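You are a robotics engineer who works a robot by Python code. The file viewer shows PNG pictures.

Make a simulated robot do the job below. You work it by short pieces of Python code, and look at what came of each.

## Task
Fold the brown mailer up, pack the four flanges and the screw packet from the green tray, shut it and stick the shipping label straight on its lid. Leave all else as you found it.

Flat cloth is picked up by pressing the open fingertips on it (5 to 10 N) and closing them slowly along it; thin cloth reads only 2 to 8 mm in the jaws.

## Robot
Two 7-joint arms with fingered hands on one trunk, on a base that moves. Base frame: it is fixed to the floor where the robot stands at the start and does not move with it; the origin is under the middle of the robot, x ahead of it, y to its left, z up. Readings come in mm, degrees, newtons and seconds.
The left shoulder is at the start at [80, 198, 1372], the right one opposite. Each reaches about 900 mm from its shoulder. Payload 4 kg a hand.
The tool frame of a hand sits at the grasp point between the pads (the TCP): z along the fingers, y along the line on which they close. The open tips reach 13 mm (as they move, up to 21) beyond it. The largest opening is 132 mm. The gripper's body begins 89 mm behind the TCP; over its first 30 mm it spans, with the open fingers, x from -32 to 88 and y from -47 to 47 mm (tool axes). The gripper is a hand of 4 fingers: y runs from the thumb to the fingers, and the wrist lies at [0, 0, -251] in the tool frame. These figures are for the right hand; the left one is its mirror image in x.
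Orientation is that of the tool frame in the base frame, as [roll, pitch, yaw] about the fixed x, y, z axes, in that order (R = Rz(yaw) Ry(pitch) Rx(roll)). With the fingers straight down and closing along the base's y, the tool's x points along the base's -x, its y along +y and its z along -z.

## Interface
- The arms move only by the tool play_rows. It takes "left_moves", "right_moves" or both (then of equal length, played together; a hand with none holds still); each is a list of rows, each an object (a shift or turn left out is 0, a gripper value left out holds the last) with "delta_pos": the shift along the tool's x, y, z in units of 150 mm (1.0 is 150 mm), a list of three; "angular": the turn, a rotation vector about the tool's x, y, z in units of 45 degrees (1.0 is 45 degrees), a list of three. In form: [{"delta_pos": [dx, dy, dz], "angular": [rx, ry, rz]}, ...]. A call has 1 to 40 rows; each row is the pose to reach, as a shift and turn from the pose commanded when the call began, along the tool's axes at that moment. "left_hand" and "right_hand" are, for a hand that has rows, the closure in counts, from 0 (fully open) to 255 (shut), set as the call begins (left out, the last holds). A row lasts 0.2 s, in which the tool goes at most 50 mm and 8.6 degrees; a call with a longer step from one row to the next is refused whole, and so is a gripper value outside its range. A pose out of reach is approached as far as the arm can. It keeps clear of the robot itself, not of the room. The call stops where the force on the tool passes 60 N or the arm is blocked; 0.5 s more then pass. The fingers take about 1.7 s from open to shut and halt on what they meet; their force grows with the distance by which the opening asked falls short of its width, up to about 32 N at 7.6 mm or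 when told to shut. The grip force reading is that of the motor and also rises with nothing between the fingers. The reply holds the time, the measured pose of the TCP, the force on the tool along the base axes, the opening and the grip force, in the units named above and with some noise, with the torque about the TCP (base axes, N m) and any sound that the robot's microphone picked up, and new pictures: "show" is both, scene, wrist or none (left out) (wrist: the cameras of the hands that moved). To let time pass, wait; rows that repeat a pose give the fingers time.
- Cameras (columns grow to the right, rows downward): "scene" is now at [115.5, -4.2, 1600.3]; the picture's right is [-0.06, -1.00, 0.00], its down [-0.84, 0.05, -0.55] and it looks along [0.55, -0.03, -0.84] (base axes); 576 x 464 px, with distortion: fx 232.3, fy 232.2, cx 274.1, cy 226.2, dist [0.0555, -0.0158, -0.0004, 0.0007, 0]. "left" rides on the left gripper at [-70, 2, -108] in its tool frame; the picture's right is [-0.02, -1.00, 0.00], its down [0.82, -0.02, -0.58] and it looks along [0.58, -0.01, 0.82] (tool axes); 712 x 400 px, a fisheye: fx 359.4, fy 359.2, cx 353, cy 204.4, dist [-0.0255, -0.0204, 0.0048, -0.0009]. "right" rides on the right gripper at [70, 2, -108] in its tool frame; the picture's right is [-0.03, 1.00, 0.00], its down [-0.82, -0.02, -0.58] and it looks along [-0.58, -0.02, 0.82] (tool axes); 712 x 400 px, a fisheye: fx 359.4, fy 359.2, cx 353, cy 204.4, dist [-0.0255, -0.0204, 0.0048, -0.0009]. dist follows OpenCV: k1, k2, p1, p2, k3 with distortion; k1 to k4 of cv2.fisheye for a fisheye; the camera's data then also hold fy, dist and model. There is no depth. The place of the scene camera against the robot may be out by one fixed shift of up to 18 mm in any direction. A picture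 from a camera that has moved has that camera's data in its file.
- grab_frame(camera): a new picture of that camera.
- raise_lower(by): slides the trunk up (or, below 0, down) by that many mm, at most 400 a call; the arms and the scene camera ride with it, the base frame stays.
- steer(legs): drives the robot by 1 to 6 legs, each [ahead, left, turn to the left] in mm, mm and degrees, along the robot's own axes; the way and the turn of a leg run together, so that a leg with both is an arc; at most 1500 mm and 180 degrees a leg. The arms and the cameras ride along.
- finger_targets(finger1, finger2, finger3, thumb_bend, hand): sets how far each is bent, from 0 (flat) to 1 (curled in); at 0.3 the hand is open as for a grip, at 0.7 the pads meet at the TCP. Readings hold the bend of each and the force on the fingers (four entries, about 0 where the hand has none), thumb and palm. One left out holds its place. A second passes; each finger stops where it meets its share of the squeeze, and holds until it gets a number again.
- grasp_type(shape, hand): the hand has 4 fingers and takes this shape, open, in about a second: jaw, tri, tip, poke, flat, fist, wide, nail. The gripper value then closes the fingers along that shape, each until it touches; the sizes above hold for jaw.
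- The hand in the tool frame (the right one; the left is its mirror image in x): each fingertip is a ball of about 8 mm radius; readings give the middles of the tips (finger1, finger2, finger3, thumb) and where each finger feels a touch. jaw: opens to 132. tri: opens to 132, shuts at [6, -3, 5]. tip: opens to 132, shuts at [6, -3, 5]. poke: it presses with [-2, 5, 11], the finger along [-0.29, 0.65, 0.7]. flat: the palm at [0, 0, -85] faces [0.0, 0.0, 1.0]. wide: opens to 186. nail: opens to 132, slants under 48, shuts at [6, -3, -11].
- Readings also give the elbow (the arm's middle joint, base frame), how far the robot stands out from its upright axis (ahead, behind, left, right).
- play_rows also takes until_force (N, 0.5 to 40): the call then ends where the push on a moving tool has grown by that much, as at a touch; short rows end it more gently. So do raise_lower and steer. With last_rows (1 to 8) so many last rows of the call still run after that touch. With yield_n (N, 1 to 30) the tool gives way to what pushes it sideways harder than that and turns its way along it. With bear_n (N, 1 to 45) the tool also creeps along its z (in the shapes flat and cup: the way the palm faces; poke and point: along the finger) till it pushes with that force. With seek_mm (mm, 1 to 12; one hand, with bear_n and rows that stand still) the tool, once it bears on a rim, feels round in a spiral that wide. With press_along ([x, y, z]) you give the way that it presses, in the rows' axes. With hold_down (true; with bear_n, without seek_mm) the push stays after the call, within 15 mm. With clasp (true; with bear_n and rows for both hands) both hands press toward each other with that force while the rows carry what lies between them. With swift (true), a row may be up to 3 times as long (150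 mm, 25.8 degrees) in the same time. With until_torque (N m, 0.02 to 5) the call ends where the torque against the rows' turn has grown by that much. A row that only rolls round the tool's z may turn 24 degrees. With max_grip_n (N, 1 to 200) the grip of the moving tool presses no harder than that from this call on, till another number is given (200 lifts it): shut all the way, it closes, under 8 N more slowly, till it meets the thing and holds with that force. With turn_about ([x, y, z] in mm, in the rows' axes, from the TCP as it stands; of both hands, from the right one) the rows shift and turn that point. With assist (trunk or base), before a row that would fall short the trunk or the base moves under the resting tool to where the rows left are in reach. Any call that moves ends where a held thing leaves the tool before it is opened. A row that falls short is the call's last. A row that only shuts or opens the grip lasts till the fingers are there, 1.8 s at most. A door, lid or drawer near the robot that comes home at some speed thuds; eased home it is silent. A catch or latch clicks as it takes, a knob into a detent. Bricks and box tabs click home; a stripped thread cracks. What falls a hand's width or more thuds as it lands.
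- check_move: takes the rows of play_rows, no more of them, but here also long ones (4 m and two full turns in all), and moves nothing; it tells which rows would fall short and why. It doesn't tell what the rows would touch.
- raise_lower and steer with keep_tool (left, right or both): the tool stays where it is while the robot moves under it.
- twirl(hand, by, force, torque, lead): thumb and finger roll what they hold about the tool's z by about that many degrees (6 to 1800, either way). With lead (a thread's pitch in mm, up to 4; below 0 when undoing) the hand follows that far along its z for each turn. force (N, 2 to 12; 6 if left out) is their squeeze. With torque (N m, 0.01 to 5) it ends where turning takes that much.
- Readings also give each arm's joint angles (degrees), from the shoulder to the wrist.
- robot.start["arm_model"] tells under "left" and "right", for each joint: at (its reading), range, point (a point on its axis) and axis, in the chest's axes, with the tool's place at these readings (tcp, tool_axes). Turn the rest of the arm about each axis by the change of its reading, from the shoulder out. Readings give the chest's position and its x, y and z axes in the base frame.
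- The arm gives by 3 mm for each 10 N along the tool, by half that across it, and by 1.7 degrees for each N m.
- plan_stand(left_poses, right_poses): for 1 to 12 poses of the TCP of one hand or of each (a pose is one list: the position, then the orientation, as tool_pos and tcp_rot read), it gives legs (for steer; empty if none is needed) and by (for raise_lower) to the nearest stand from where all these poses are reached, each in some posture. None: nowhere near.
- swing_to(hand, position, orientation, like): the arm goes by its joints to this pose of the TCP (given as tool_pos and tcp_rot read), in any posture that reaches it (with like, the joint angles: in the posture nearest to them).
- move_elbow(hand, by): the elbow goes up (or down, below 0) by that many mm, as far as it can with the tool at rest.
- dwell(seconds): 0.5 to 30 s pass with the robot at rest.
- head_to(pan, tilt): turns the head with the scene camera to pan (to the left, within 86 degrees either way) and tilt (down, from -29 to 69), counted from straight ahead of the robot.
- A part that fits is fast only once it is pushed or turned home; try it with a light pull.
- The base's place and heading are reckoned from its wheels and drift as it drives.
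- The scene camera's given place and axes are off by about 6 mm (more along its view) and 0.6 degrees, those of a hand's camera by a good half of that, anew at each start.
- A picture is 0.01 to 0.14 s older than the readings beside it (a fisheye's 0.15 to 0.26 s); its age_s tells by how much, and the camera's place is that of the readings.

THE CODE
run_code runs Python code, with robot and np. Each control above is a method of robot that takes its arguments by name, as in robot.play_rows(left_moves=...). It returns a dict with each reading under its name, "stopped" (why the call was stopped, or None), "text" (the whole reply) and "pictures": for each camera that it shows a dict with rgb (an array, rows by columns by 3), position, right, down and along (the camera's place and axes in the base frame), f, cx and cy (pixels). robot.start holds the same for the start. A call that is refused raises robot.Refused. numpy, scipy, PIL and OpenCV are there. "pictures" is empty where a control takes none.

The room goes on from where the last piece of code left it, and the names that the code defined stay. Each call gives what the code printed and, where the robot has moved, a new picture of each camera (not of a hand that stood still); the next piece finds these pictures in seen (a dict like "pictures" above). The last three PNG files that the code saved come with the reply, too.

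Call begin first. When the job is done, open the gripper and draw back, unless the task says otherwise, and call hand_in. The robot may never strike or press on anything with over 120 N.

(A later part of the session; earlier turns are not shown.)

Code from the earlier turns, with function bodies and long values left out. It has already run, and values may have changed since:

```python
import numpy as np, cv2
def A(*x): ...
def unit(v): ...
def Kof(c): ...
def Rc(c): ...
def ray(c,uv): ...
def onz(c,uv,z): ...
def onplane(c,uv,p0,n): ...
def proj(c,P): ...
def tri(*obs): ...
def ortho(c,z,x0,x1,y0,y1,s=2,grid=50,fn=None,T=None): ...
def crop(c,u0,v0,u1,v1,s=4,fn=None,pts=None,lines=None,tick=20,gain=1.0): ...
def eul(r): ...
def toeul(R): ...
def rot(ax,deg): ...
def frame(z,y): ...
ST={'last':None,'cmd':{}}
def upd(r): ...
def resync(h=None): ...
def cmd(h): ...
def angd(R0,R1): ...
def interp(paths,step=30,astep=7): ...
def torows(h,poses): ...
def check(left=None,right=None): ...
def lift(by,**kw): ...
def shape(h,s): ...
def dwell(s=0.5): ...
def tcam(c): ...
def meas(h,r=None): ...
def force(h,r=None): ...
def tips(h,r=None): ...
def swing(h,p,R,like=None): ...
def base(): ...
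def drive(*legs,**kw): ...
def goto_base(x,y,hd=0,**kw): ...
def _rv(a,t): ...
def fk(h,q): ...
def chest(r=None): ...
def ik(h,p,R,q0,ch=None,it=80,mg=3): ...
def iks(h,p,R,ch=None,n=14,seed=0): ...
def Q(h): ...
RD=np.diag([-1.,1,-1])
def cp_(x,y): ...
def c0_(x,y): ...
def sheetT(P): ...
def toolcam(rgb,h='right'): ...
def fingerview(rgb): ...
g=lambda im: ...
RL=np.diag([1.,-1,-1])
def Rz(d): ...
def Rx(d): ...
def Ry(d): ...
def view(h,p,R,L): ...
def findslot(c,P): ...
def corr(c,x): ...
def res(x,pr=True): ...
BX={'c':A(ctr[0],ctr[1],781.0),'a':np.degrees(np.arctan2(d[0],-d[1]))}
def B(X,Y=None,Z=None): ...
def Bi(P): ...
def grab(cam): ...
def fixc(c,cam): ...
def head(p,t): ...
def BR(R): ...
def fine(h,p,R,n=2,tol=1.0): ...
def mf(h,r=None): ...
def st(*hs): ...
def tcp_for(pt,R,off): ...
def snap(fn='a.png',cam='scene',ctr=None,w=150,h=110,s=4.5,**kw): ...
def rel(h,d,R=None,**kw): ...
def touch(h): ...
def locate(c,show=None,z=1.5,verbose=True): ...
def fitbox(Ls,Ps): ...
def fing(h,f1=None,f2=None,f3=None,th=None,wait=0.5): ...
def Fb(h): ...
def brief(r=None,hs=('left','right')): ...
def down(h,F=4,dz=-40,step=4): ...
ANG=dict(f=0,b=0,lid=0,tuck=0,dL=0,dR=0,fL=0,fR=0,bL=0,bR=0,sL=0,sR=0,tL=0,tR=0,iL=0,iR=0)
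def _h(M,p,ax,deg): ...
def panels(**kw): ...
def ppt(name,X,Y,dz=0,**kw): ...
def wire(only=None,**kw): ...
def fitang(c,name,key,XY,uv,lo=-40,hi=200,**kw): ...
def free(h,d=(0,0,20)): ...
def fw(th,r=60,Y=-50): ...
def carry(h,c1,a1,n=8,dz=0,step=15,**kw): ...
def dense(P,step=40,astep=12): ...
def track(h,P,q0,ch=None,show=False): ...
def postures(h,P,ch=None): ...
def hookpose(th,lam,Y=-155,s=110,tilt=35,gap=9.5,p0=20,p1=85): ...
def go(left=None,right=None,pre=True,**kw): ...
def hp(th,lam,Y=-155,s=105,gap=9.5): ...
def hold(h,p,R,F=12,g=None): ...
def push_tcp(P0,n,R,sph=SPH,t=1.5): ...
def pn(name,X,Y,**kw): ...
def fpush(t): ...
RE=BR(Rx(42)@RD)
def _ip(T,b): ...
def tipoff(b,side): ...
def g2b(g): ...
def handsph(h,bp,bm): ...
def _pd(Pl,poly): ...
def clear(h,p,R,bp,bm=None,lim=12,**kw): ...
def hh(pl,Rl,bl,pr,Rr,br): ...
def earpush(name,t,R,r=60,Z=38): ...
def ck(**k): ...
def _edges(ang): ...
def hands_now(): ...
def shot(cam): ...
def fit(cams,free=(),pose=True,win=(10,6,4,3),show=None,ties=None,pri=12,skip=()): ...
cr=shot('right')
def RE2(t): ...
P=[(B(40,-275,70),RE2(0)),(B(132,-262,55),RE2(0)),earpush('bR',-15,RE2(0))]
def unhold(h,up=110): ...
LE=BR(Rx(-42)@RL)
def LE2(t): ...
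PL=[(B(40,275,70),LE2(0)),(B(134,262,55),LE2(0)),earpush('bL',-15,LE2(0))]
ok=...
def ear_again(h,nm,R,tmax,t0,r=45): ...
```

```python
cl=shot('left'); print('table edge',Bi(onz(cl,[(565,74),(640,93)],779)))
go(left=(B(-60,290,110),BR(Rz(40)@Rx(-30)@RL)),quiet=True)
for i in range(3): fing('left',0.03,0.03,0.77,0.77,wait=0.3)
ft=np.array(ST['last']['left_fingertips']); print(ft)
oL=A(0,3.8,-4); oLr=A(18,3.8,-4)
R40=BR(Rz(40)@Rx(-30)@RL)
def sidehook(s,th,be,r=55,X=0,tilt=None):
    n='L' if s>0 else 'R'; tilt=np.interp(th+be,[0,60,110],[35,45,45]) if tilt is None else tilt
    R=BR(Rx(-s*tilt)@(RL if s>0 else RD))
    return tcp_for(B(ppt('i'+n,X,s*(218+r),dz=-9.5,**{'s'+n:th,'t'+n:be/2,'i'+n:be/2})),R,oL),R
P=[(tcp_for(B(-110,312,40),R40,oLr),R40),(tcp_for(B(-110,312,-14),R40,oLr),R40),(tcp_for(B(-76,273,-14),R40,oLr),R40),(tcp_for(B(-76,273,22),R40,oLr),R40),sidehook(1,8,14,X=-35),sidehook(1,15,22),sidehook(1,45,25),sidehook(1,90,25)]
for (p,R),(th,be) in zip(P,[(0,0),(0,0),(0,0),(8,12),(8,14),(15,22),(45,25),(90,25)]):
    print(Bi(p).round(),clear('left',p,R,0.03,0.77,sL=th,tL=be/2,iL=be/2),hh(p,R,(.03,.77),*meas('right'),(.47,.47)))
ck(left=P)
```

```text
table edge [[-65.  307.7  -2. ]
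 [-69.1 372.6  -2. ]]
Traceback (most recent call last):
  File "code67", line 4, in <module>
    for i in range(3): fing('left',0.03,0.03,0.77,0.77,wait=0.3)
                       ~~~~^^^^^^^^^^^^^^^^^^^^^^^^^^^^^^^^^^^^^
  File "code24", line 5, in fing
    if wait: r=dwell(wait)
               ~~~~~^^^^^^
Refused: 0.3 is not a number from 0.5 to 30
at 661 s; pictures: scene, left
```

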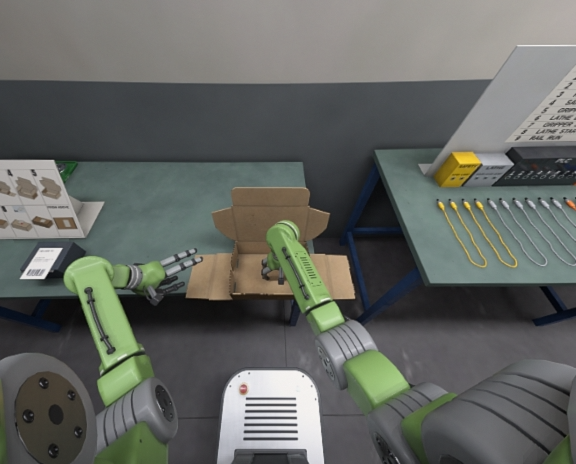

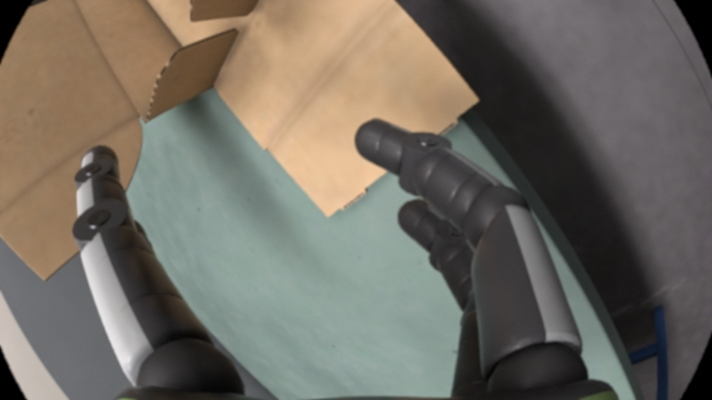

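```python
for i in range(2): fing('left',0.03,0.03,0.77,0.77)
cl=shot('left'); ortho(cl,0,-140,40,200,380,s=5,grid=10,T=B,fn='a.png')
oL=A(0,3.8,-4); oLr=A(18,3.8,-4)
R40=BR(Rz(40)@Rx(-30)@RL)
def sidehook(s,th,be,r=55,X=0,tilt=None):
    n='L' if s>0 else 'R'; tilt=np.interp(th+be,[0,60,110],[35,45,45]) if tilt is None else tilt
    R=BR(Rx(-s*tilt)@(RL if s>0 else RD))
    return tcp_for(B(ppt('i'+n,X,s*(218+r),dz=-9.5,**{'s'+n:th,'t'+n:be/2,'i'+n:be/2})),R,oL),R
P=[(tcp_for(B(-110,312,40),R40,oLr),R40),(tcp_for(B(-110,312,-14),R40,oLr),R40),(tcp_for(B(-76,273,-14),R40,oLr),R40),(tcp_for(B(-76,273,22),R40,oLr),R40),sidehook(1,8,14,X=-35),sidehook(1,15,22),sidehook(1,45,25),sidehook(1,90,25)]
for (p,R),(th,be) in zip(P,[(0,0),(0,0),(0,0),(8,12),(8,14),(15,22),(45,25),(90,25)]):
    print(Bi(p).round(),clear('left',p,R,0.03,0.77,sL=th,tL=be/2,iL=be/2),hh(p,R,(.03,.77),*meas('right'),(.47,.47)))
ck(left=P)
```

```text
tips [[-18.2, 101.1, -10.5], [17.7, 101.1, -10.8], [18.0, 4.2, -3.8], [-19.7, 4.6, -2.1]] [0.03, 0.02, 0.77, 0.77]
  tips [[-18.2, 101.1, -10.5], [17.7, 101.1, -10.8], [18.0, 4.2, -3.8], [-19.7, 4.6, -2.1]] [0.03, 0.02, 0.77, 0.77]
[-125.  301.   35.] {} (211, 'f+tip', 'f+m')
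[-125.  301.  -19.] {'table': (-22, 'f-d')} (208, 'f+tip', 'f+m')
[-91. 262. -19.] {'iL': (4, 'f-d'), 'table': (-22, 'f-d')} (161, 'f+tip', 'f+m')
[-91. 262.  17.] {'iL': (2, 'f-tip')} (163, 'f+tip', 'f+m')
[-35. 272.  20.] {'iL': (0, 'f-tip')} (173, 'f+tip', 'f+m')
[ -0. 265.  44.] {'iL': (0, 'f-tip')} (173, 'f+tip', 'palm')
[  0. 220. 105.] {'iL': (0, 'f-tip')} (122, 'f+tip', 'wrist')
[  0. 117. 134.] {'iL': (0, 'f-tip')} (19, 'f+tip', 'wrist')
['every row is in reach']
at 664 s; pictures: scene, left, a.png
```

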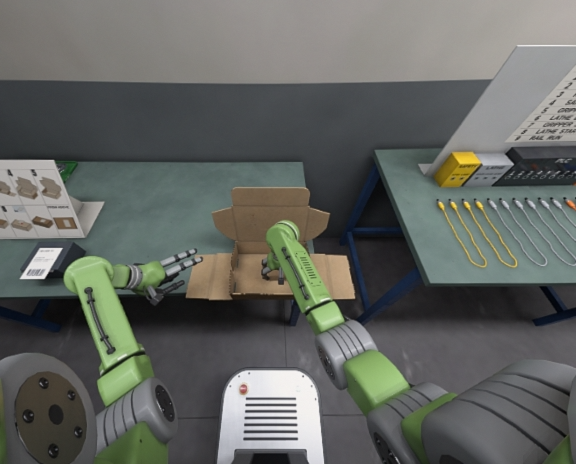

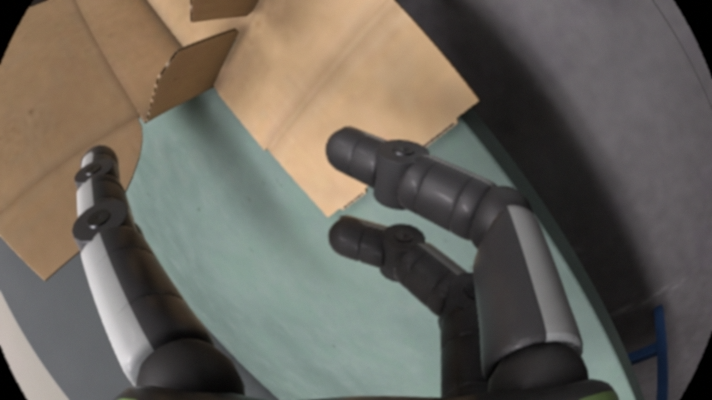

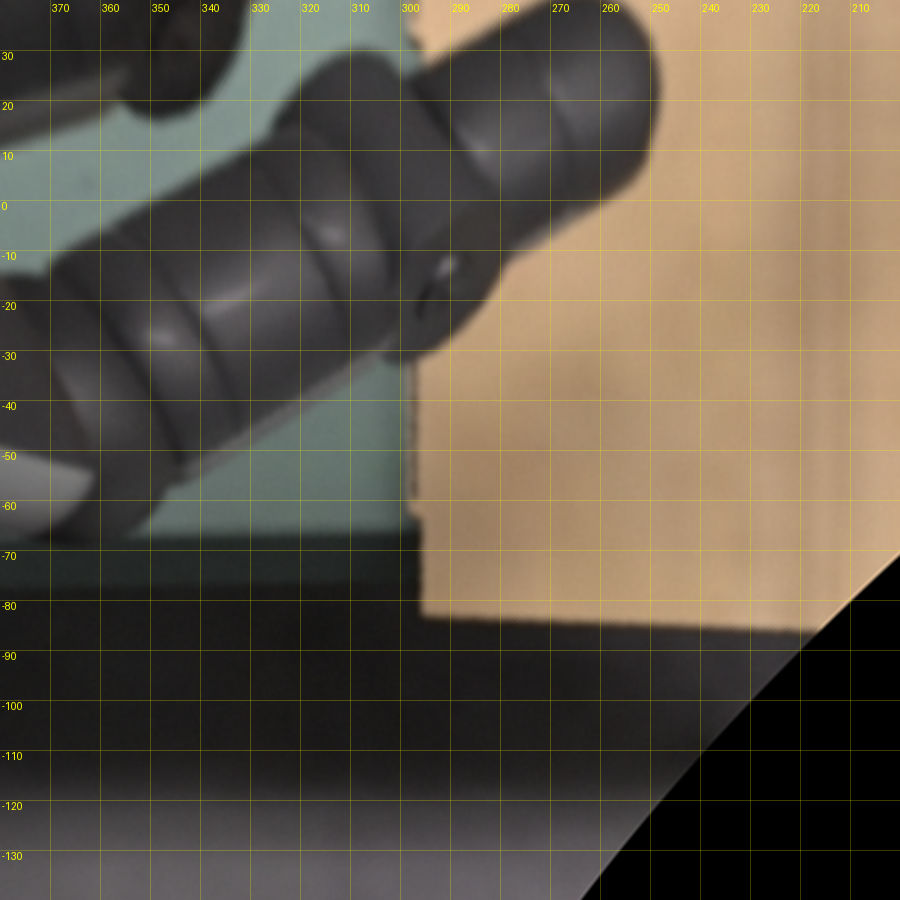

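```python
go(left=P[:2],quiet=True,step=20); fine('left',*P[1])
r=go(left=(tcp_for(B(-70,268,-14),R40,oLr),R40),step=5,until_force=2.5,quiet=True); print(r['stopped']); st('left')
rel('left',(-1.5,0,0),quiet=True)
rel('left',(0,0,20),step=6,hold=2,quiet=True); st('left')
rel('left',(7,0,16),step=6,hold=2,quiet=True); st('left')
snap()
```

```text
TEXT: stops so far: 3 | stopped in row 4 (left hand): the arm was blocked (arm near the robot's body)
  L p [ 500.  -401.   862.7] box [-81.8 292.6  81.7] F [-0.6 -0.3 -0.6] w 82.1 ff [0.0, 0.0, 0.1, 0.0, 0.0, 0.0]
stopped in row 12 (left hand): the force on the tool changed by as much as was asked; the commanded pose now lies on the row's line, as far along as the tool got
  L box [-88.7 261.1 -17.5] F [-3.3  1.  -0.5] w 82.2 ff [0.1, 0.0, 3.3, 0.1, 0.0, 0.0] tips [[-50, 186, 42], [-22, 210, 43], [-73, 272, -12], [-102, 246, -13]]
  L box [-89.5 260.4   3.2] F [-0.2 -0.2 -0.3] w 82.2 ff [0.1, 0.0, 0.3, 0.0, 0.0, 0.0] tips [[-51, 186, 63], [-23, 209, 63], [-75, 272, 10], [-103, 245, 7]]
  L box [-81.5 260.8  18.6] F [-0.1 -0.  -0.6] w 82.3 ff [0.0, 0.0, 0.7, 0.1, 0.1, 0.0] tips [[-43, 186, 79], [-15, 209, 79], [-68, 272, 20], [-95, 246, 23]]
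at 675 s; pictures: scene, left, a.png
```

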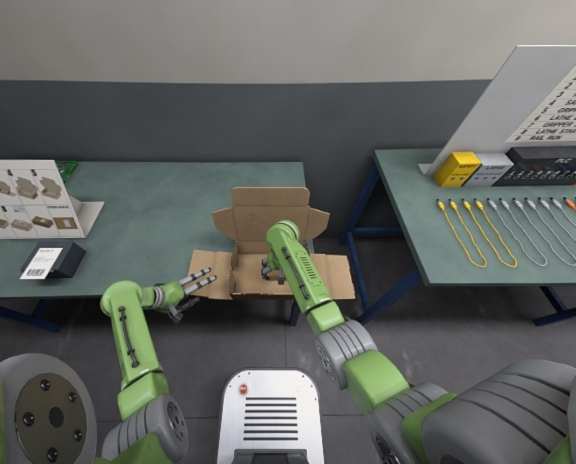

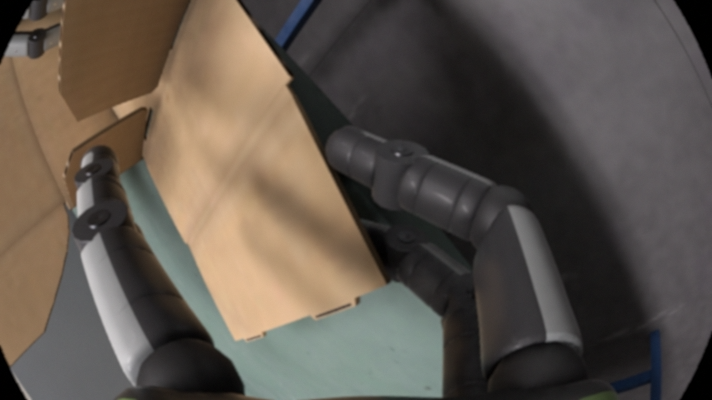

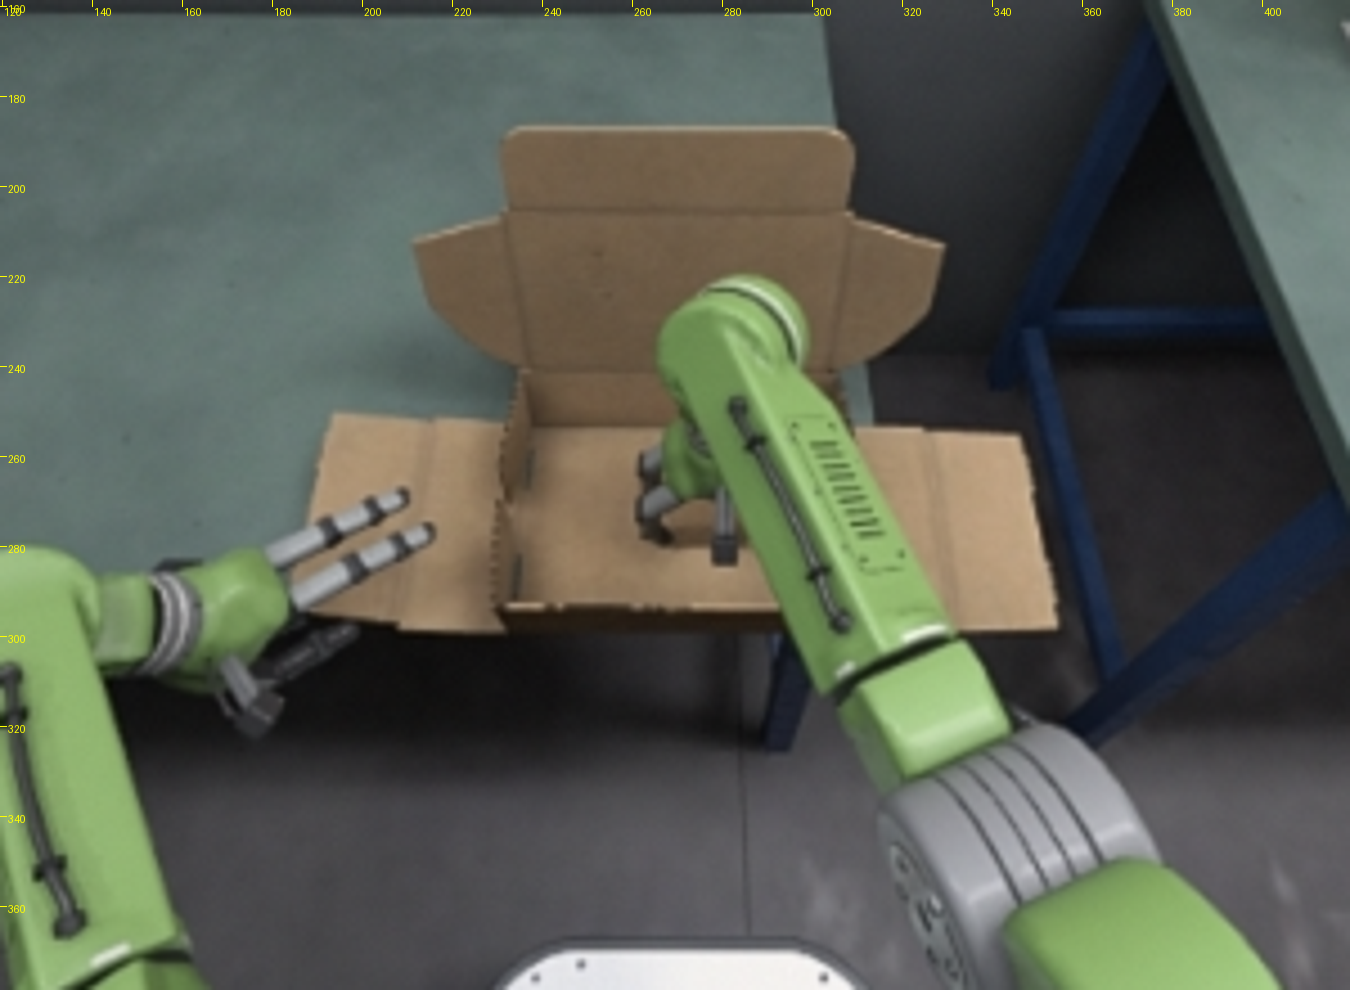

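```python
_go2=go
def go(*a,**k):
    r=_go2(*a,**k)
    if r['stopped'] and 'as much as was asked' not in r['stopped'] and 'held thing left' not in r['stopped']: raise RuntimeError(r['stopped'])
    return r
Ra=BR(Ry(-14)@Rx(-32)@RL)
go(left=[(tcp_for(B(-62,270,34),Ra,oLr),Ra),(tcp_for(B(0,268,38),Ra,oLr),Ra)],step=12,hold=2,quiet=True); st('left')
for th,be in ((15,20),(30,25),(45,25),(60,25)):
    go(left=sidehook(1,th,be),step=12,hold=3,quiet=True); print(th,Fb('left'),ST['last']['left_finger forces'],'R',Fb('right'))
ANG.update(sL=60,tL=12,iL=12)
fit([shot('left'),shot('scene')],free=('f','b','sL','tL','fL','bL'),ties={'tL':['iL']},show=['a.png','b.png'])
```

```text
L box [-13.4 271.2  27.3] F [ 0.4  0.  -0.5] w 82.0 ff [0.0, 0.0, 1.0, 0.0, 0.1, 0.0] tips [[-46, 191, 83], [-12, 191, 92], [2, 271, 38], [-34, 268, 27]]
15 [-0.5  0.1 -1.1] [0.0, 0.1, 0.9, 0.0, 0.1, 0.0] R [-0.5 -1.5 14.1]
30 [-0.2  0.5 -1.4] [0.0, 0.1, 0.0, 0.1, 1.2, 0.0] R [-0.  -1.9 13.4]
45 [ 0.4  1.  -0.3] [0.1, 0.1, 0.2, 0.0, 1.0, 0.0] R [-0.2 -1.5 14.2]
60 [-0.2  0.8 -0. ] [0.0, 0.0, 0.4, 0.0, 0.5, 0.0] R [ 0.  -1.8 13.7]
fit [ 579.4 -694.8] -0.24 {'f': np.float64(81.9), 'b': np.float64(81.5), 'sL': np.float64(65.5), 'tL': np.float64(6.2), 'fL': np.float64(88.0), 'bL': np.float64(86.9)} n 401 med 0.59
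at 687 s; pictures: scene, left, a.png, b.png
```

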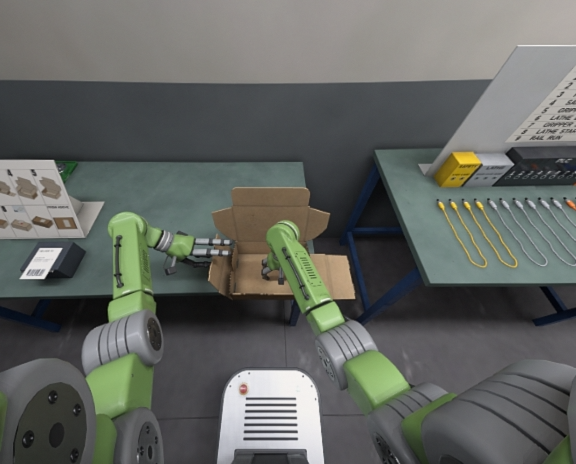

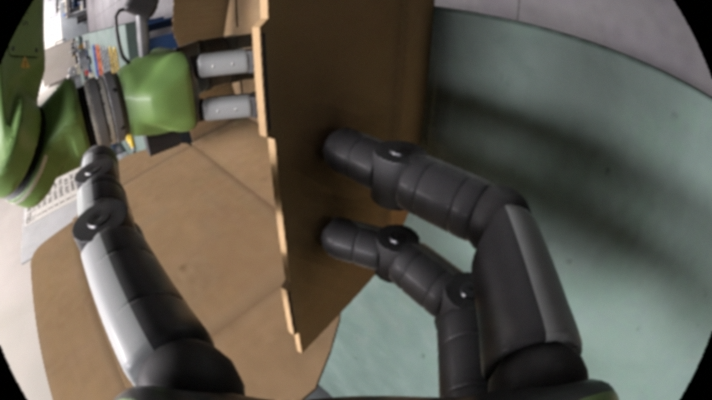

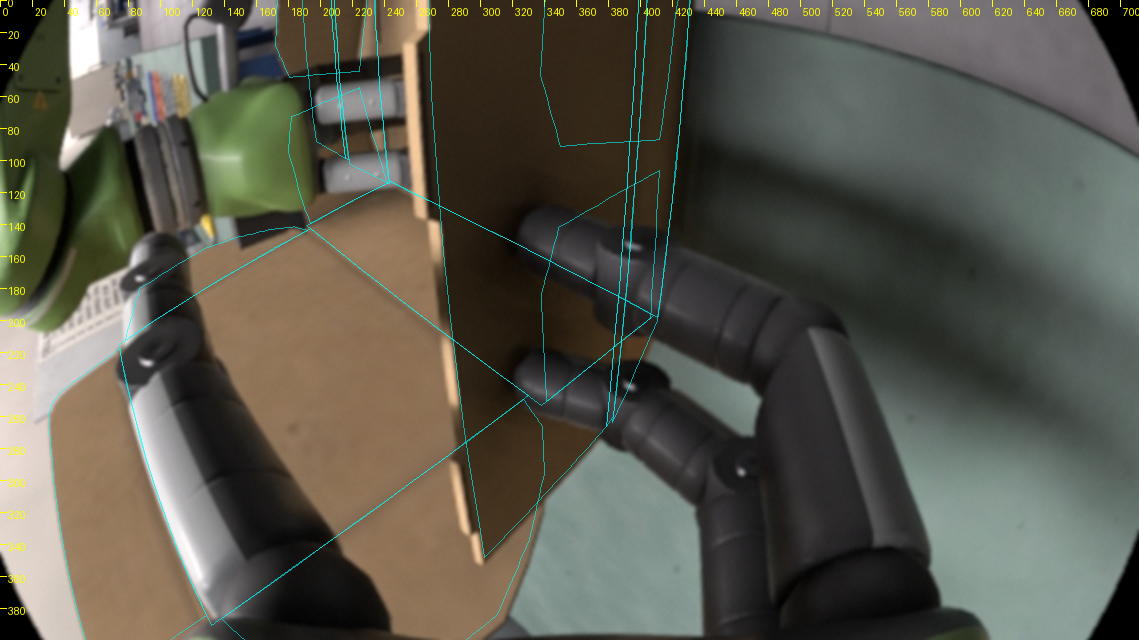

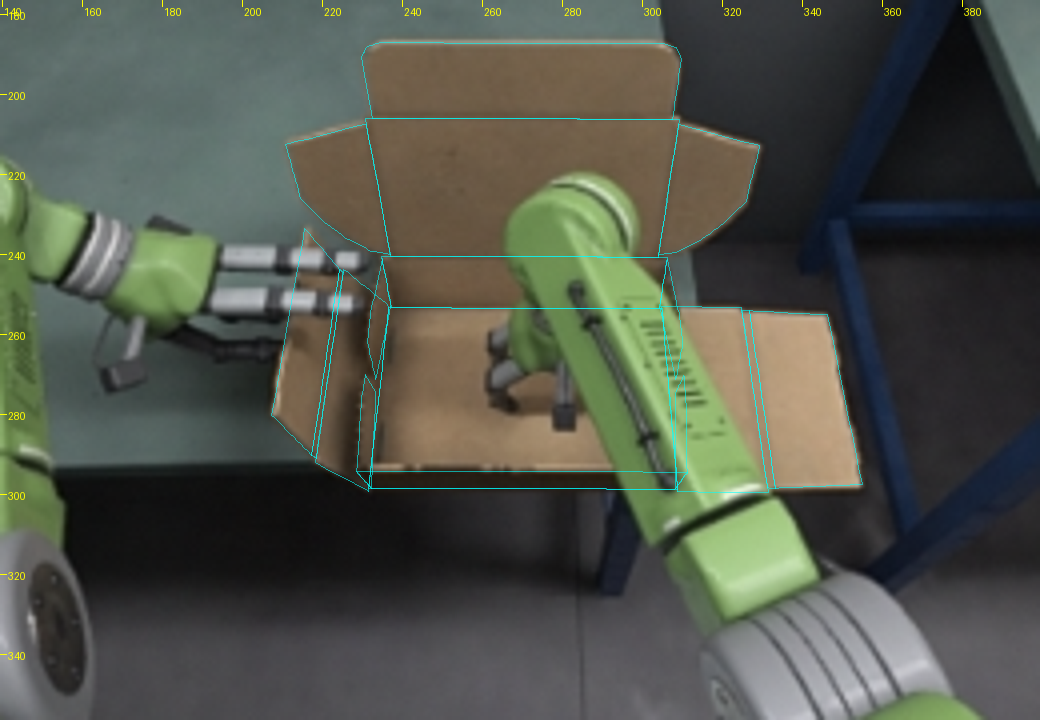

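```python
ANG['f']=85
for th,be in ((78,14),(89,16)):
    go(left=sidehook(1,th,be),step=12,hold=3,quiet=True); print(th,Fb('left'),ST['last']['left_finger forces'],'R',Fb('right'))
go(left=[sidehook(1,75,8),sidehook(1,60,0),sidehook(1,45,0)],step=12,quiet=True)
rel('left',(0,70,30),quiet=True)
shape('left','jaw')
ANG.update(sL=55,tL=0,iL=0)
fit([shot('left'),shot('scene')],free=('sL','tL','b'),ties={'tL':['iL']},show=['a.png'])
def rollpose(s,be,D,Zo,th=90,Yo=None):
    """outer tips on the outer wall at height Zo, inner tips (centre distance D) on the inner wall's face"""
    n='L' if s>0 else 'R'; kw={'s'+n:th,'t'+n:min(be/2,90),'i'+n:be-min(be/2,90)}
    o=ppt('s'+n,0,s*(133.5+Zo),dz=-9.5,**kw)
    rs=np.arange(5,76,0.25); I=np.array([ppt('i'+n,0,s*218,dz=-9.5,**kw)]); dd=ppt('i'+n,0,s*219,dz=-9.5,**kw)-I[0]; I=I+rs[:,None]*dd
    dist=np.linalg.norm(I-o,axis=1); k0=dist.argmin(); k=k0+np.abs(dist[k0:]-D).argmin(); i=I[k]
    v=i-o; tilt=np.degrees(np.arctan2(v[2],-s*v[1])); R=BR(Rx(-s*tilt)@(RL if s>0 else RD))
    return B((o+i)/2)-5.2*R[:,2],R,tilt,rs[k],dist[k],kw
def D2b(D): return np.interp(D/2,[8,41.5,74],[0.7,0.5,0.3])
def D2g(D): return int(round((D2b(D)-0.3)/0.4*255))
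for be,D,Zo in ((30,76,62),(45,76,62),(60,76,62),(75,76,60),(90,76,58),(105,76,55),(120,74,50),(135,66,42),(150,54,36),(165,41,32),(180,26,30)):
    p,R,t,r_,d,kw=rollpose(1,be,D,Zo); b=D2b(D)
    print(be,D2g(D),Bi(p).round(),'tilt',round(t),'r',r_,round(d),clear('left',p,R,b,lim=8,**kw),hh(p,R,(b,b),*meas('right'),(.47,.47)))
```

```text
78 [-0.2  0.7  0.2] [0.1, 0.0, 0.0, 0.0, 0.8, 0.0] R [ 0.  -1.1 13.8]
89 [-0.1  1.1  0.2] [0.1, 0.0, 0.0, 0.0, 1.5, 0.0] R [ 0.1 -0.7 13.7]
fit [ 578.5 -695.5] -0.41 {'sL': np.float64(55.4), 'tL': np.float64(2.3), 'b': np.float64(81.4)} n 452 med 0.54
30 141 [  0. 134. 100.] tilt 68 r 50.25 76 {'fL': (0, 'f-tip'), 'bL': (-2, 'f-tip'), 'sL': (0, 'f-tip'), 'iL': (0, 'f+tip')} (92, 'f+tip', 'palm')
45 141 [ -0. 127.  98.] tilt 57 r 50.0 76 {'fL': (0, 'f-tip'), 'bL': (-2, 'f-tip'), 'sL': (0, 'f-tip'), 'iL': (0, 'f+tip')} (79, 'f+tip', 'palm')
60 141 [  0. 121.  94.] tilt 47 r 50.75 76 {'fL': (0, 'f-tip'), 'bL': (-2, 'f-tip'), 'sL': (0, 'f-tip'), 'iL': (0, 'f+tip')} (67, 'f+tip', 'palm')
75 141 [  0. 116.  88.] tilt 37 r 51.25 76 {'fL': (0, 'f-tip'), 'bL': (-2, 'f-tip'), 'sL': (0, 'f-tip'), 'iL': (0, 'f+tip')} (60, 'f+tip', 'palm')
90 141 [  0. 111.  81.] tilt 27 r 53.5 76 {'fL': (0, 'f-tip'), 'bL': (-2, 'f-tip'), 'sL': (0, 'f-tip'), 'iL': (0, 'f+tip')} (52, 'f+tip', 'f+p')
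105 141 [ -0. 108.  72.] tilt 16 r 57.5 76 {'fL': (0, 'f-tip'), 'bL': (-2, 'f-tip'), 'sL': (0, 'f-tip'), 'tL': (8, 'f-d'), 'iL': (0, 'f+tip')} (42, 'f+tip', 'f+m')
120 145 [ -0. 107.  60.] tilt 7 r 61.5 74 {'fL': (0, 'f-tip'), 'bL': (-2, 'f-tip'), 'sL': (0, 'f-tip'), 'tL': (5, 'f-m'), 'iL': (0, 'f+tip')} (14, 'wrist', 'wrist')
135 160 [ -0. 110.  49.] tilt 1 r 61.25 66 {'fL': (0, 'f-tip'), 'bL': (-2, 'f-tip'), 'sL': (0, 'f-tip'), 'tL': (6, 'f-m'), 'iL': (0, 'f+tip')} (-6, 'wrist', 'wrist')
150 183 [ -0. 116.  41.] tilt -3 r 58.75 54 {'fL': (0, 'f-tip'), 'bL': (-1, 'f-tip'), 'sL': (0, 'f-tip'), 'tL': (7, 'f-m'), 'iL': (0, 'f+tip')} (-21, 'wrist', 'wrist')
165 207 [  0. 122.  35.] tilt -9 r 57.5 41 {'fL': (0, 'f-tip'), 'bL': (-2, 'f-tip'), 'sL': (0, 'f-tip'), 'tL': (7, 'f-m'), 'iL': (0, 'f+tip')} (-44, 'wrist', 'wrist')
180 236 [  0. 130.  36.] tilt 0 r 47.5 26 {'fL': (0, 'f-tip'), 'bL': (-1, 'f-tip'), 'sL': (0, 'f-tip'), 'iL': (0, 'f+tip')} (4, 'wrist', 'wrist')
at 696 s; pictures: scene, left, a.png
```

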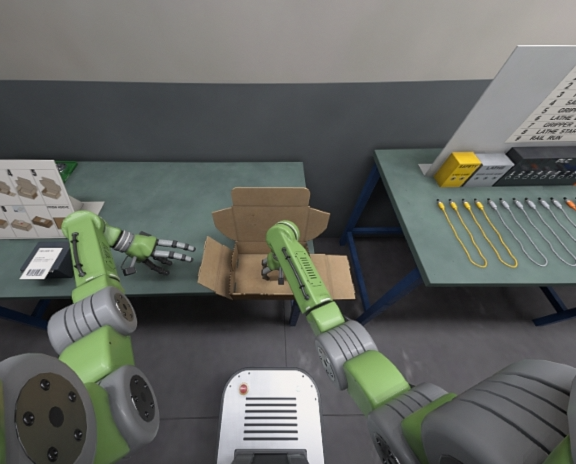

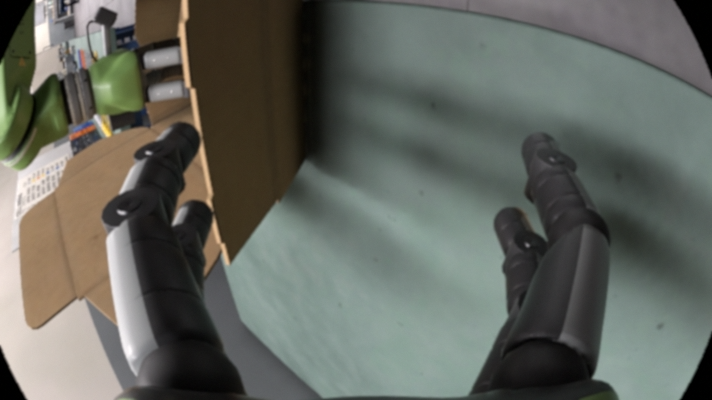

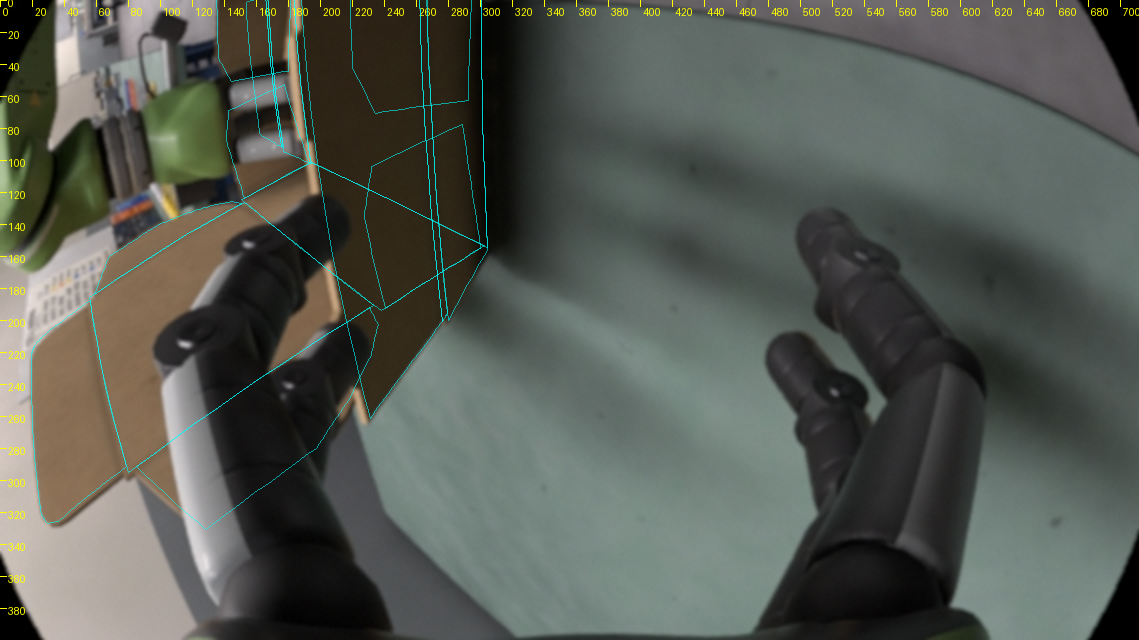

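```python
unhold('right',40)
hold('right',B(5,-58,15),BR(RD),18,g=150)
go(lg=141,hold=6,quiet=True)
fit([shot('left'),shot('scene')],free=('sL',))
print(ST['last']['left_fingertips'])
SEQ=((30,76,62),(45,76,62),(60,76,62),(75,76,60),(90,76,57),(105,76,52),(120,70,47),(135,60,44),(150,48,41),(165,37,37),(180,26,35))
P=[]
for be,D,Zo in SEQ:
    p,R,t,r_,d,kw=rollpose(1,be,D,Zo); b=D2b(D); P.append((p,R))
    print(be,D2g(D),Bi(p).round(),'tilt',round(t),'r',r_,round(d),hh(p,R,(b,b),*meas('right'),(.53,.53)))
ck(left=[(P[0][0]+A(0,140,0),P[0][1])]+P)
```

```text
TEXT: stops so far: 3
  R p [ 584.7 -751.6  797.3] box [  6.6 -56.1  16.3] F [-4.7 -0.2 15.5] w 54.4 ff [6.9, 3.8, 6.5, 0.0, 0.8, 0.1]
fit [ 579.3 -695. ] -0.21 {'sL': np.float64(55.7)} n 452 med 0.65
[[-18.1, 36.6, 4.8], [17.1, 37.2, 5.6], [17.6, -36.3, 5.6], [-19.3, -37.8, 4.9]]
30 141 [ -0. 134. 100.] tilt 68 r 50.25 76 (116, 'f+tip', 'palm')
45 141 [ -0. 127.  98.] tilt 57 r 50.0 76 (103, 'f+tip', 'palm')
60 141 [ -0. 121.  94.] tilt 47 r 50.75 76 (91, 'f+tip', 'palm')
75 141 [ -0. 116.  88.] tilt 37 r 51.25 76 (84, 'f+tip', 'palm')
90 141 [  0. 112.  80.] tilt 27 r 53.0 76 (78, 'f+tip', 'f+p')
105 141 [ -0. 109.  70.] tilt 19 r 56.5 76 (70, 'f+tip', 'f+m')
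120 152 [  0. 110.  60.] tilt 12 r 55.75 70 (62, 'wrist', 'wrist')
135 171 [  0. 114.  53.] tilt 6 r 52.25 60 (39, 'wrist', 'wrist')
150 194 [ -0. 119.  48.] tilt 3 r 47.0 48 (31, 'wrist', 'wrist')
165 215 [  0. 125.  44.] tilt 3 r 43.75 37 (35, 'wrist', 'wrist')
180 236 [  0. 130.  41.] tilt 0 r 42.5 26 (29, 'wrist', 'wrist')
['every row is in reach']
at 705 s; pictures: scene, right, left
```

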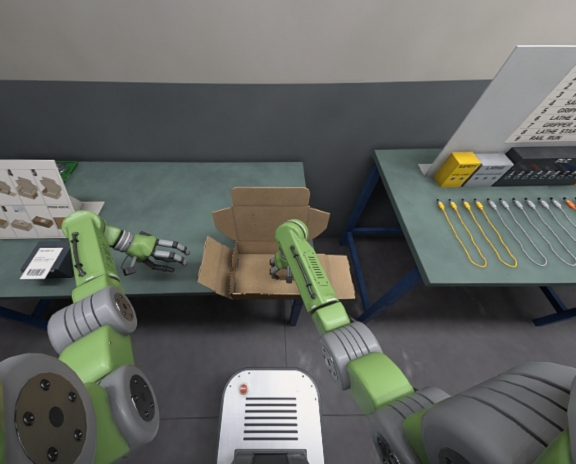

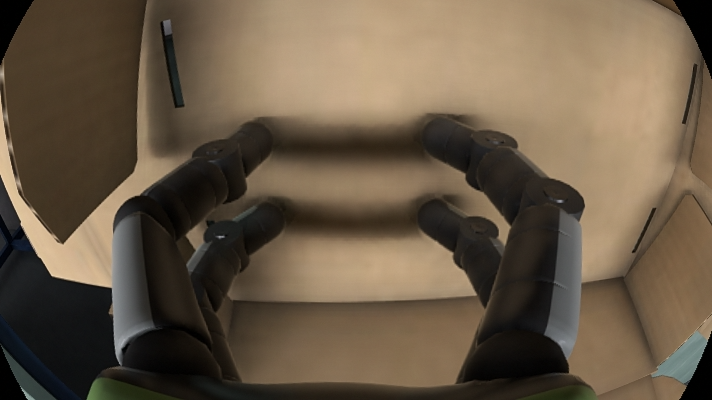

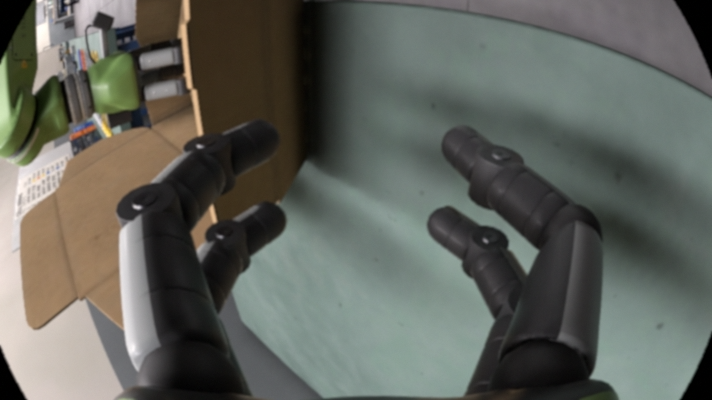

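```python
p0,R0=P[0]
def db(*v): return Rz(BX['a'])@A(*v)
go(left=(p0+db(0,135,-30),R0),quiet=True,hold=1); fine('left',p0+db(0,135,-30),R0)
go(left=[(p0+db(0,95,-28),R0),(p0+db(0,60,-12),R0),(p0+db(0,30,-3),R0),(p0+db(0,3,0),R0)],step=10,hold=3,quiet=True); st('left')
for i in (1,2,3,4):
    go(left=(P[i][0]+db(0,1,0),P[i][1]),step=6,astep=4,hold=3,quiet=True); print(SEQ[i][0]); st('left')
print(Fb('right'))
ANG.update(sL=90,tL=45,iL=45,fL=90,bL=90)
cr=shot('right'); cs=shot('scene')
crop(cr,400,0,712,400,s=2.2,fn='a.png',lines=wire(['sL','iL','fL','bL']),gain=1.3)
snap('b.png',w=100,h=75,s=6)
```

```text
!! off left 2.4 0.3
  TEXT: left hand out of reach, approached as far as the arm can: row 1 (row 1: the arm is stretched; short by 4.0 mm and 0.0 degrees) | stops so far: 3
  L p [ 578.7 -427.8  852.2] box [ -1.5 267.2  71.2] F [-0.   0.5  0. ] w 59.4 ff [0.0, 0.0, 0.0, 0.0, 0.0, 0.0]
Traceback (most recent call last):
  File "code73", line 4, in <module>
    go(left=(p0+db(0,135,-30),R0),quiet=True,hold=1); fine('left',p0+db(0,135,-30),R0)
                                                      ~~~~^^^^^^^^^^^^^^^^^^^^^^^^^^^^
  File "code70", line 4, in go
    r=_go2(*a,**k)
  File "code48", line 13, in go
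    return _go(left=left,right=right,**kw)
RuntimeError: fell short
at 708 s; pictures: scene, left
```

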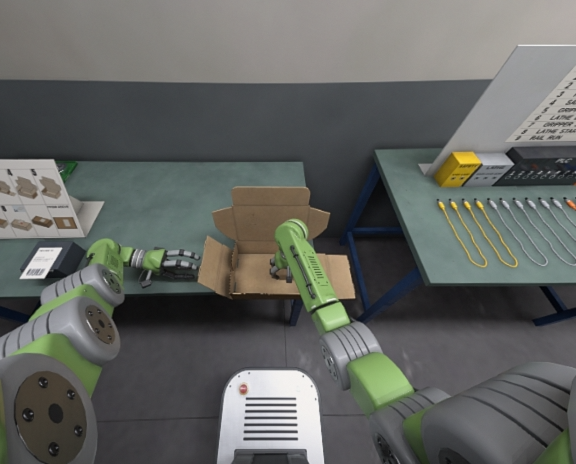

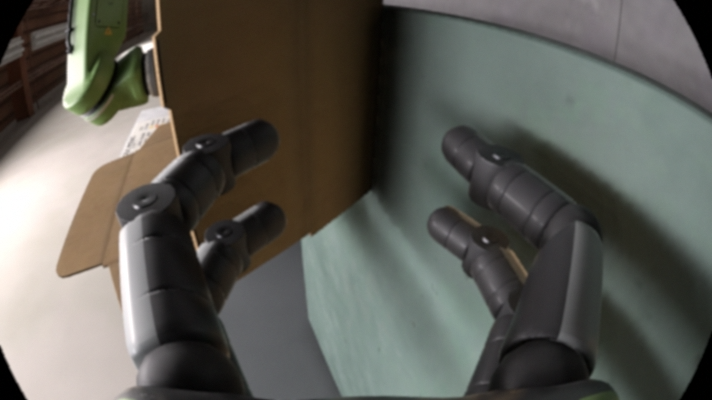

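```python
resync('left')
go(left=[(p0+db(0,95,-28),R0),(p0+db(0,60,-12),R0),(p0+db(0,30,-3),R0),(p0+db(0,3,0),R0)],step=10,hold=3,quiet=True); st('left')
for i in (1,2,3,4):
    go(left=(P[i][0]+db(0,1,0),P[i][1]),step=6,astep=4,hold=3,quiet=True); print(SEQ[i][0]); st('left')
print(Fb('right'))
ANG.update(sL=90,tL=45,iL=45,fL=90,bL=90)
cr=shot('right'); cs=shot('scene')
crop(cr,400,0,712,400,s=2.2,fn='a.png',lines=wire(['sL','iL','fL','bL']),gain=1.3)
snap('b.png',w=100,h=75,s=6)
```

```text
L box [ -0.2 139.6 100.1] F [-0.6  2.  -0.1] w 59.9 ff [2.2, 0.1, 0.0, 0.0, 0.0, 0.0] tips [[-19, 121, 133], [18, 120, 133], [18, 150, 63], [-20, 149, 63]]
45
  L box [  1.1 129.4  97.5] F [-0.3  2.5  1.4] w 59.7 ff [2.1, 0.3, 0.1, 0.0, 0.1, 0.0] tips [[-17, 105, 126], [19, 105, 127], [19, 146, 63], [-18, 145, 63]]
60
  L box [  0.7 122.8  95.1] F [0.1 1.9 1.6] w 59.5 ff [2.5, 0.0, 0.0, 0.0, 0.0, 0.1] tips [[-17, 93, 120], [19, 94, 119], [19, 146, 64], [-19, 145, 64]]
75
  L box [  1.8 117.7  88.1] F [0.4 1.2 2.3] w 59.5 ff [2.5, 0.0, 0.1, 0.0, 0.1, 0.0] tips [[-16, 84, 106], [20, 84, 107], [20, 145, 62], [-17, 145, 61]]
90
  L box [  0.7 113.   80.6] F [0.1 0.5 1.8] w 59.6 ff [0.0, 1.7, 0.0, 0.0, 0.0, 0.1] tips [[-17, 78, 93], [19, 77, 93], [19, 145, 59], [-19, 144, 59]]
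[-3.9 -1.2 18.3]
at 718 s; pictures: scene, left, a.png, b.png
```

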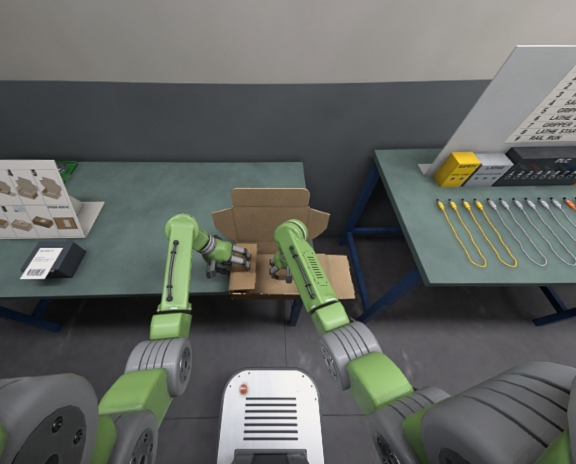

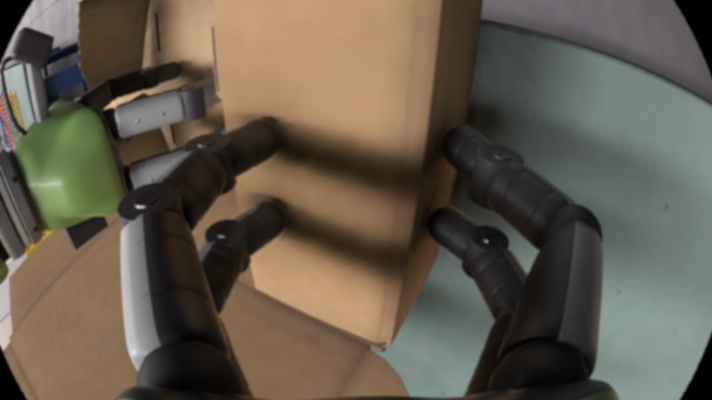

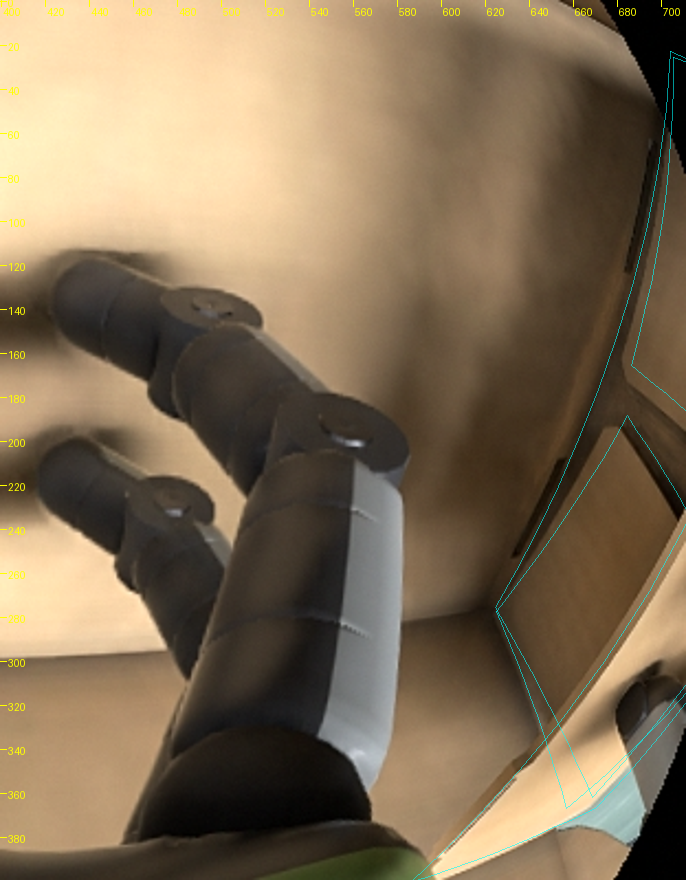

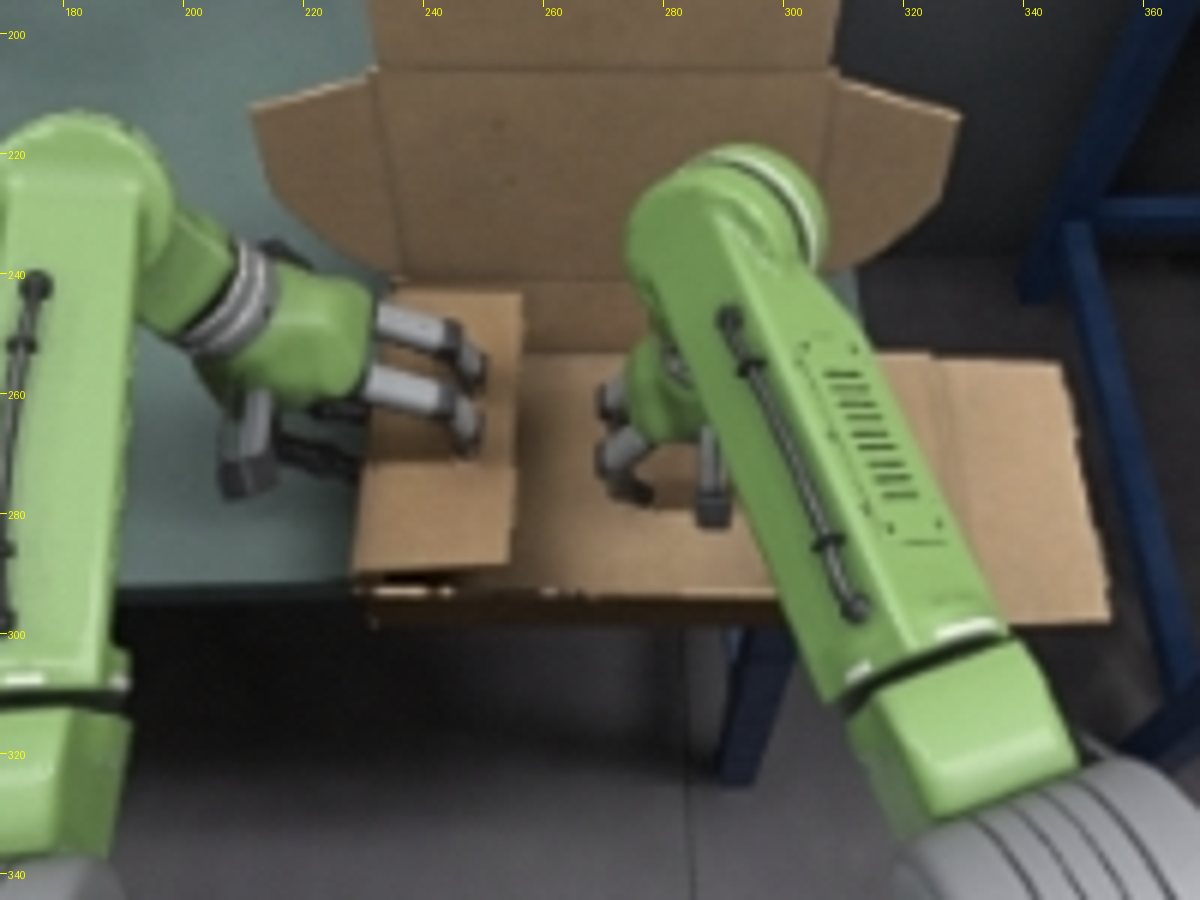

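```python
for i in (5,6,7,8):
    go(left=(P[i][0]+db(0,1,0),P[i][1]),lg=D2g(SEQ[i][1]),step=5,astep=4,hold=3,quiet=True); print(SEQ[i][0]); brief(hs=['left']); st('left')
print(Fb('right'))
cr=shot('right')
crop(cr,400,0,712,400,s=2.2,fn='a.png',lines=wire(['sL','iL'],tL=75,iL=75),gain=1.3)
snap('b.png',w=100,h=75,s=6)
```

```text
105
  TEXT: stops so far: 3
  L p [ 580.3 -583.9  853. ] box [  0.7 111.1  72. ] F [0.2 0.2 2.3] w 59.7 ff [2.1, 0.2, 0.1, 0.1, 0.0, 0.0]
  L box [  0.7 111.1  72. ] F [0.2 0.2 2.3] w 59.7 ff [2.1, 0.2, 0.1, 0.1, 0.0, 0.0] tips [[-17, 73, 79], [19, 74, 79], [19, 146, 55], [-19, 145, 55]]
120
  TEXT: stops so far: 3
  L p [ 580.5 -582.8  842.3] box [  0.8 112.3  61.3] F [0.1 3.2 4.1] w 51.0 ff [1.0, 0.7, 1.2, 0.0, 0.8, 0.1]
  L box [  0.8 112.3  61.3] F [0.1 3.2 4.1] w 51.0 ff [1.0, 0.7, 1.2, 0.0, 0.8, 0.1] tips [[-17, 81, 63], [19, 82, 64], [19, 143, 50], [-19, 144, 50]]
135
  TEXT: stops so far: 3
  L p [ 579.8 -580.   834.5] box [  0.1 115.   53.5] F [0.  2.3 2.8] w 43.6 ff [0.9, 1.0, 1.2, 0.0, 0.3, 0.0]
  L box [  0.1 115.   53.5] F [0.  2.3 2.8] w 43.6 ff [0.9, 1.0, 1.2, 0.0, 0.3, 0.0] tips [[-18, 89, 52], [18, 89, 53], [18, 142, 46], [-19, 144, 46]]
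150
  TEXT: stops so far: 3
  L p [ 579.9 -570.9  829.8] box [  0.2 124.2  48.8] F [1.  3.  1.3] w 26.5 ff [3.8, 4.2, 7.8, 0.0, 6.8, 0.0]
  L box [  0.2 124.2  48.8] F [1.  3.  1.3] w 26.5 ff [3.8, 4.2, 7.8, 0.0, 6.8, 0.0] tips [[-18, 111, 47], [18, 110, 47], [18, 141, 45], [-19, 142, 44]]
[-4.  -1.5 18.1]
at 724 s; pictures: scene, left, a.png, b.png
```

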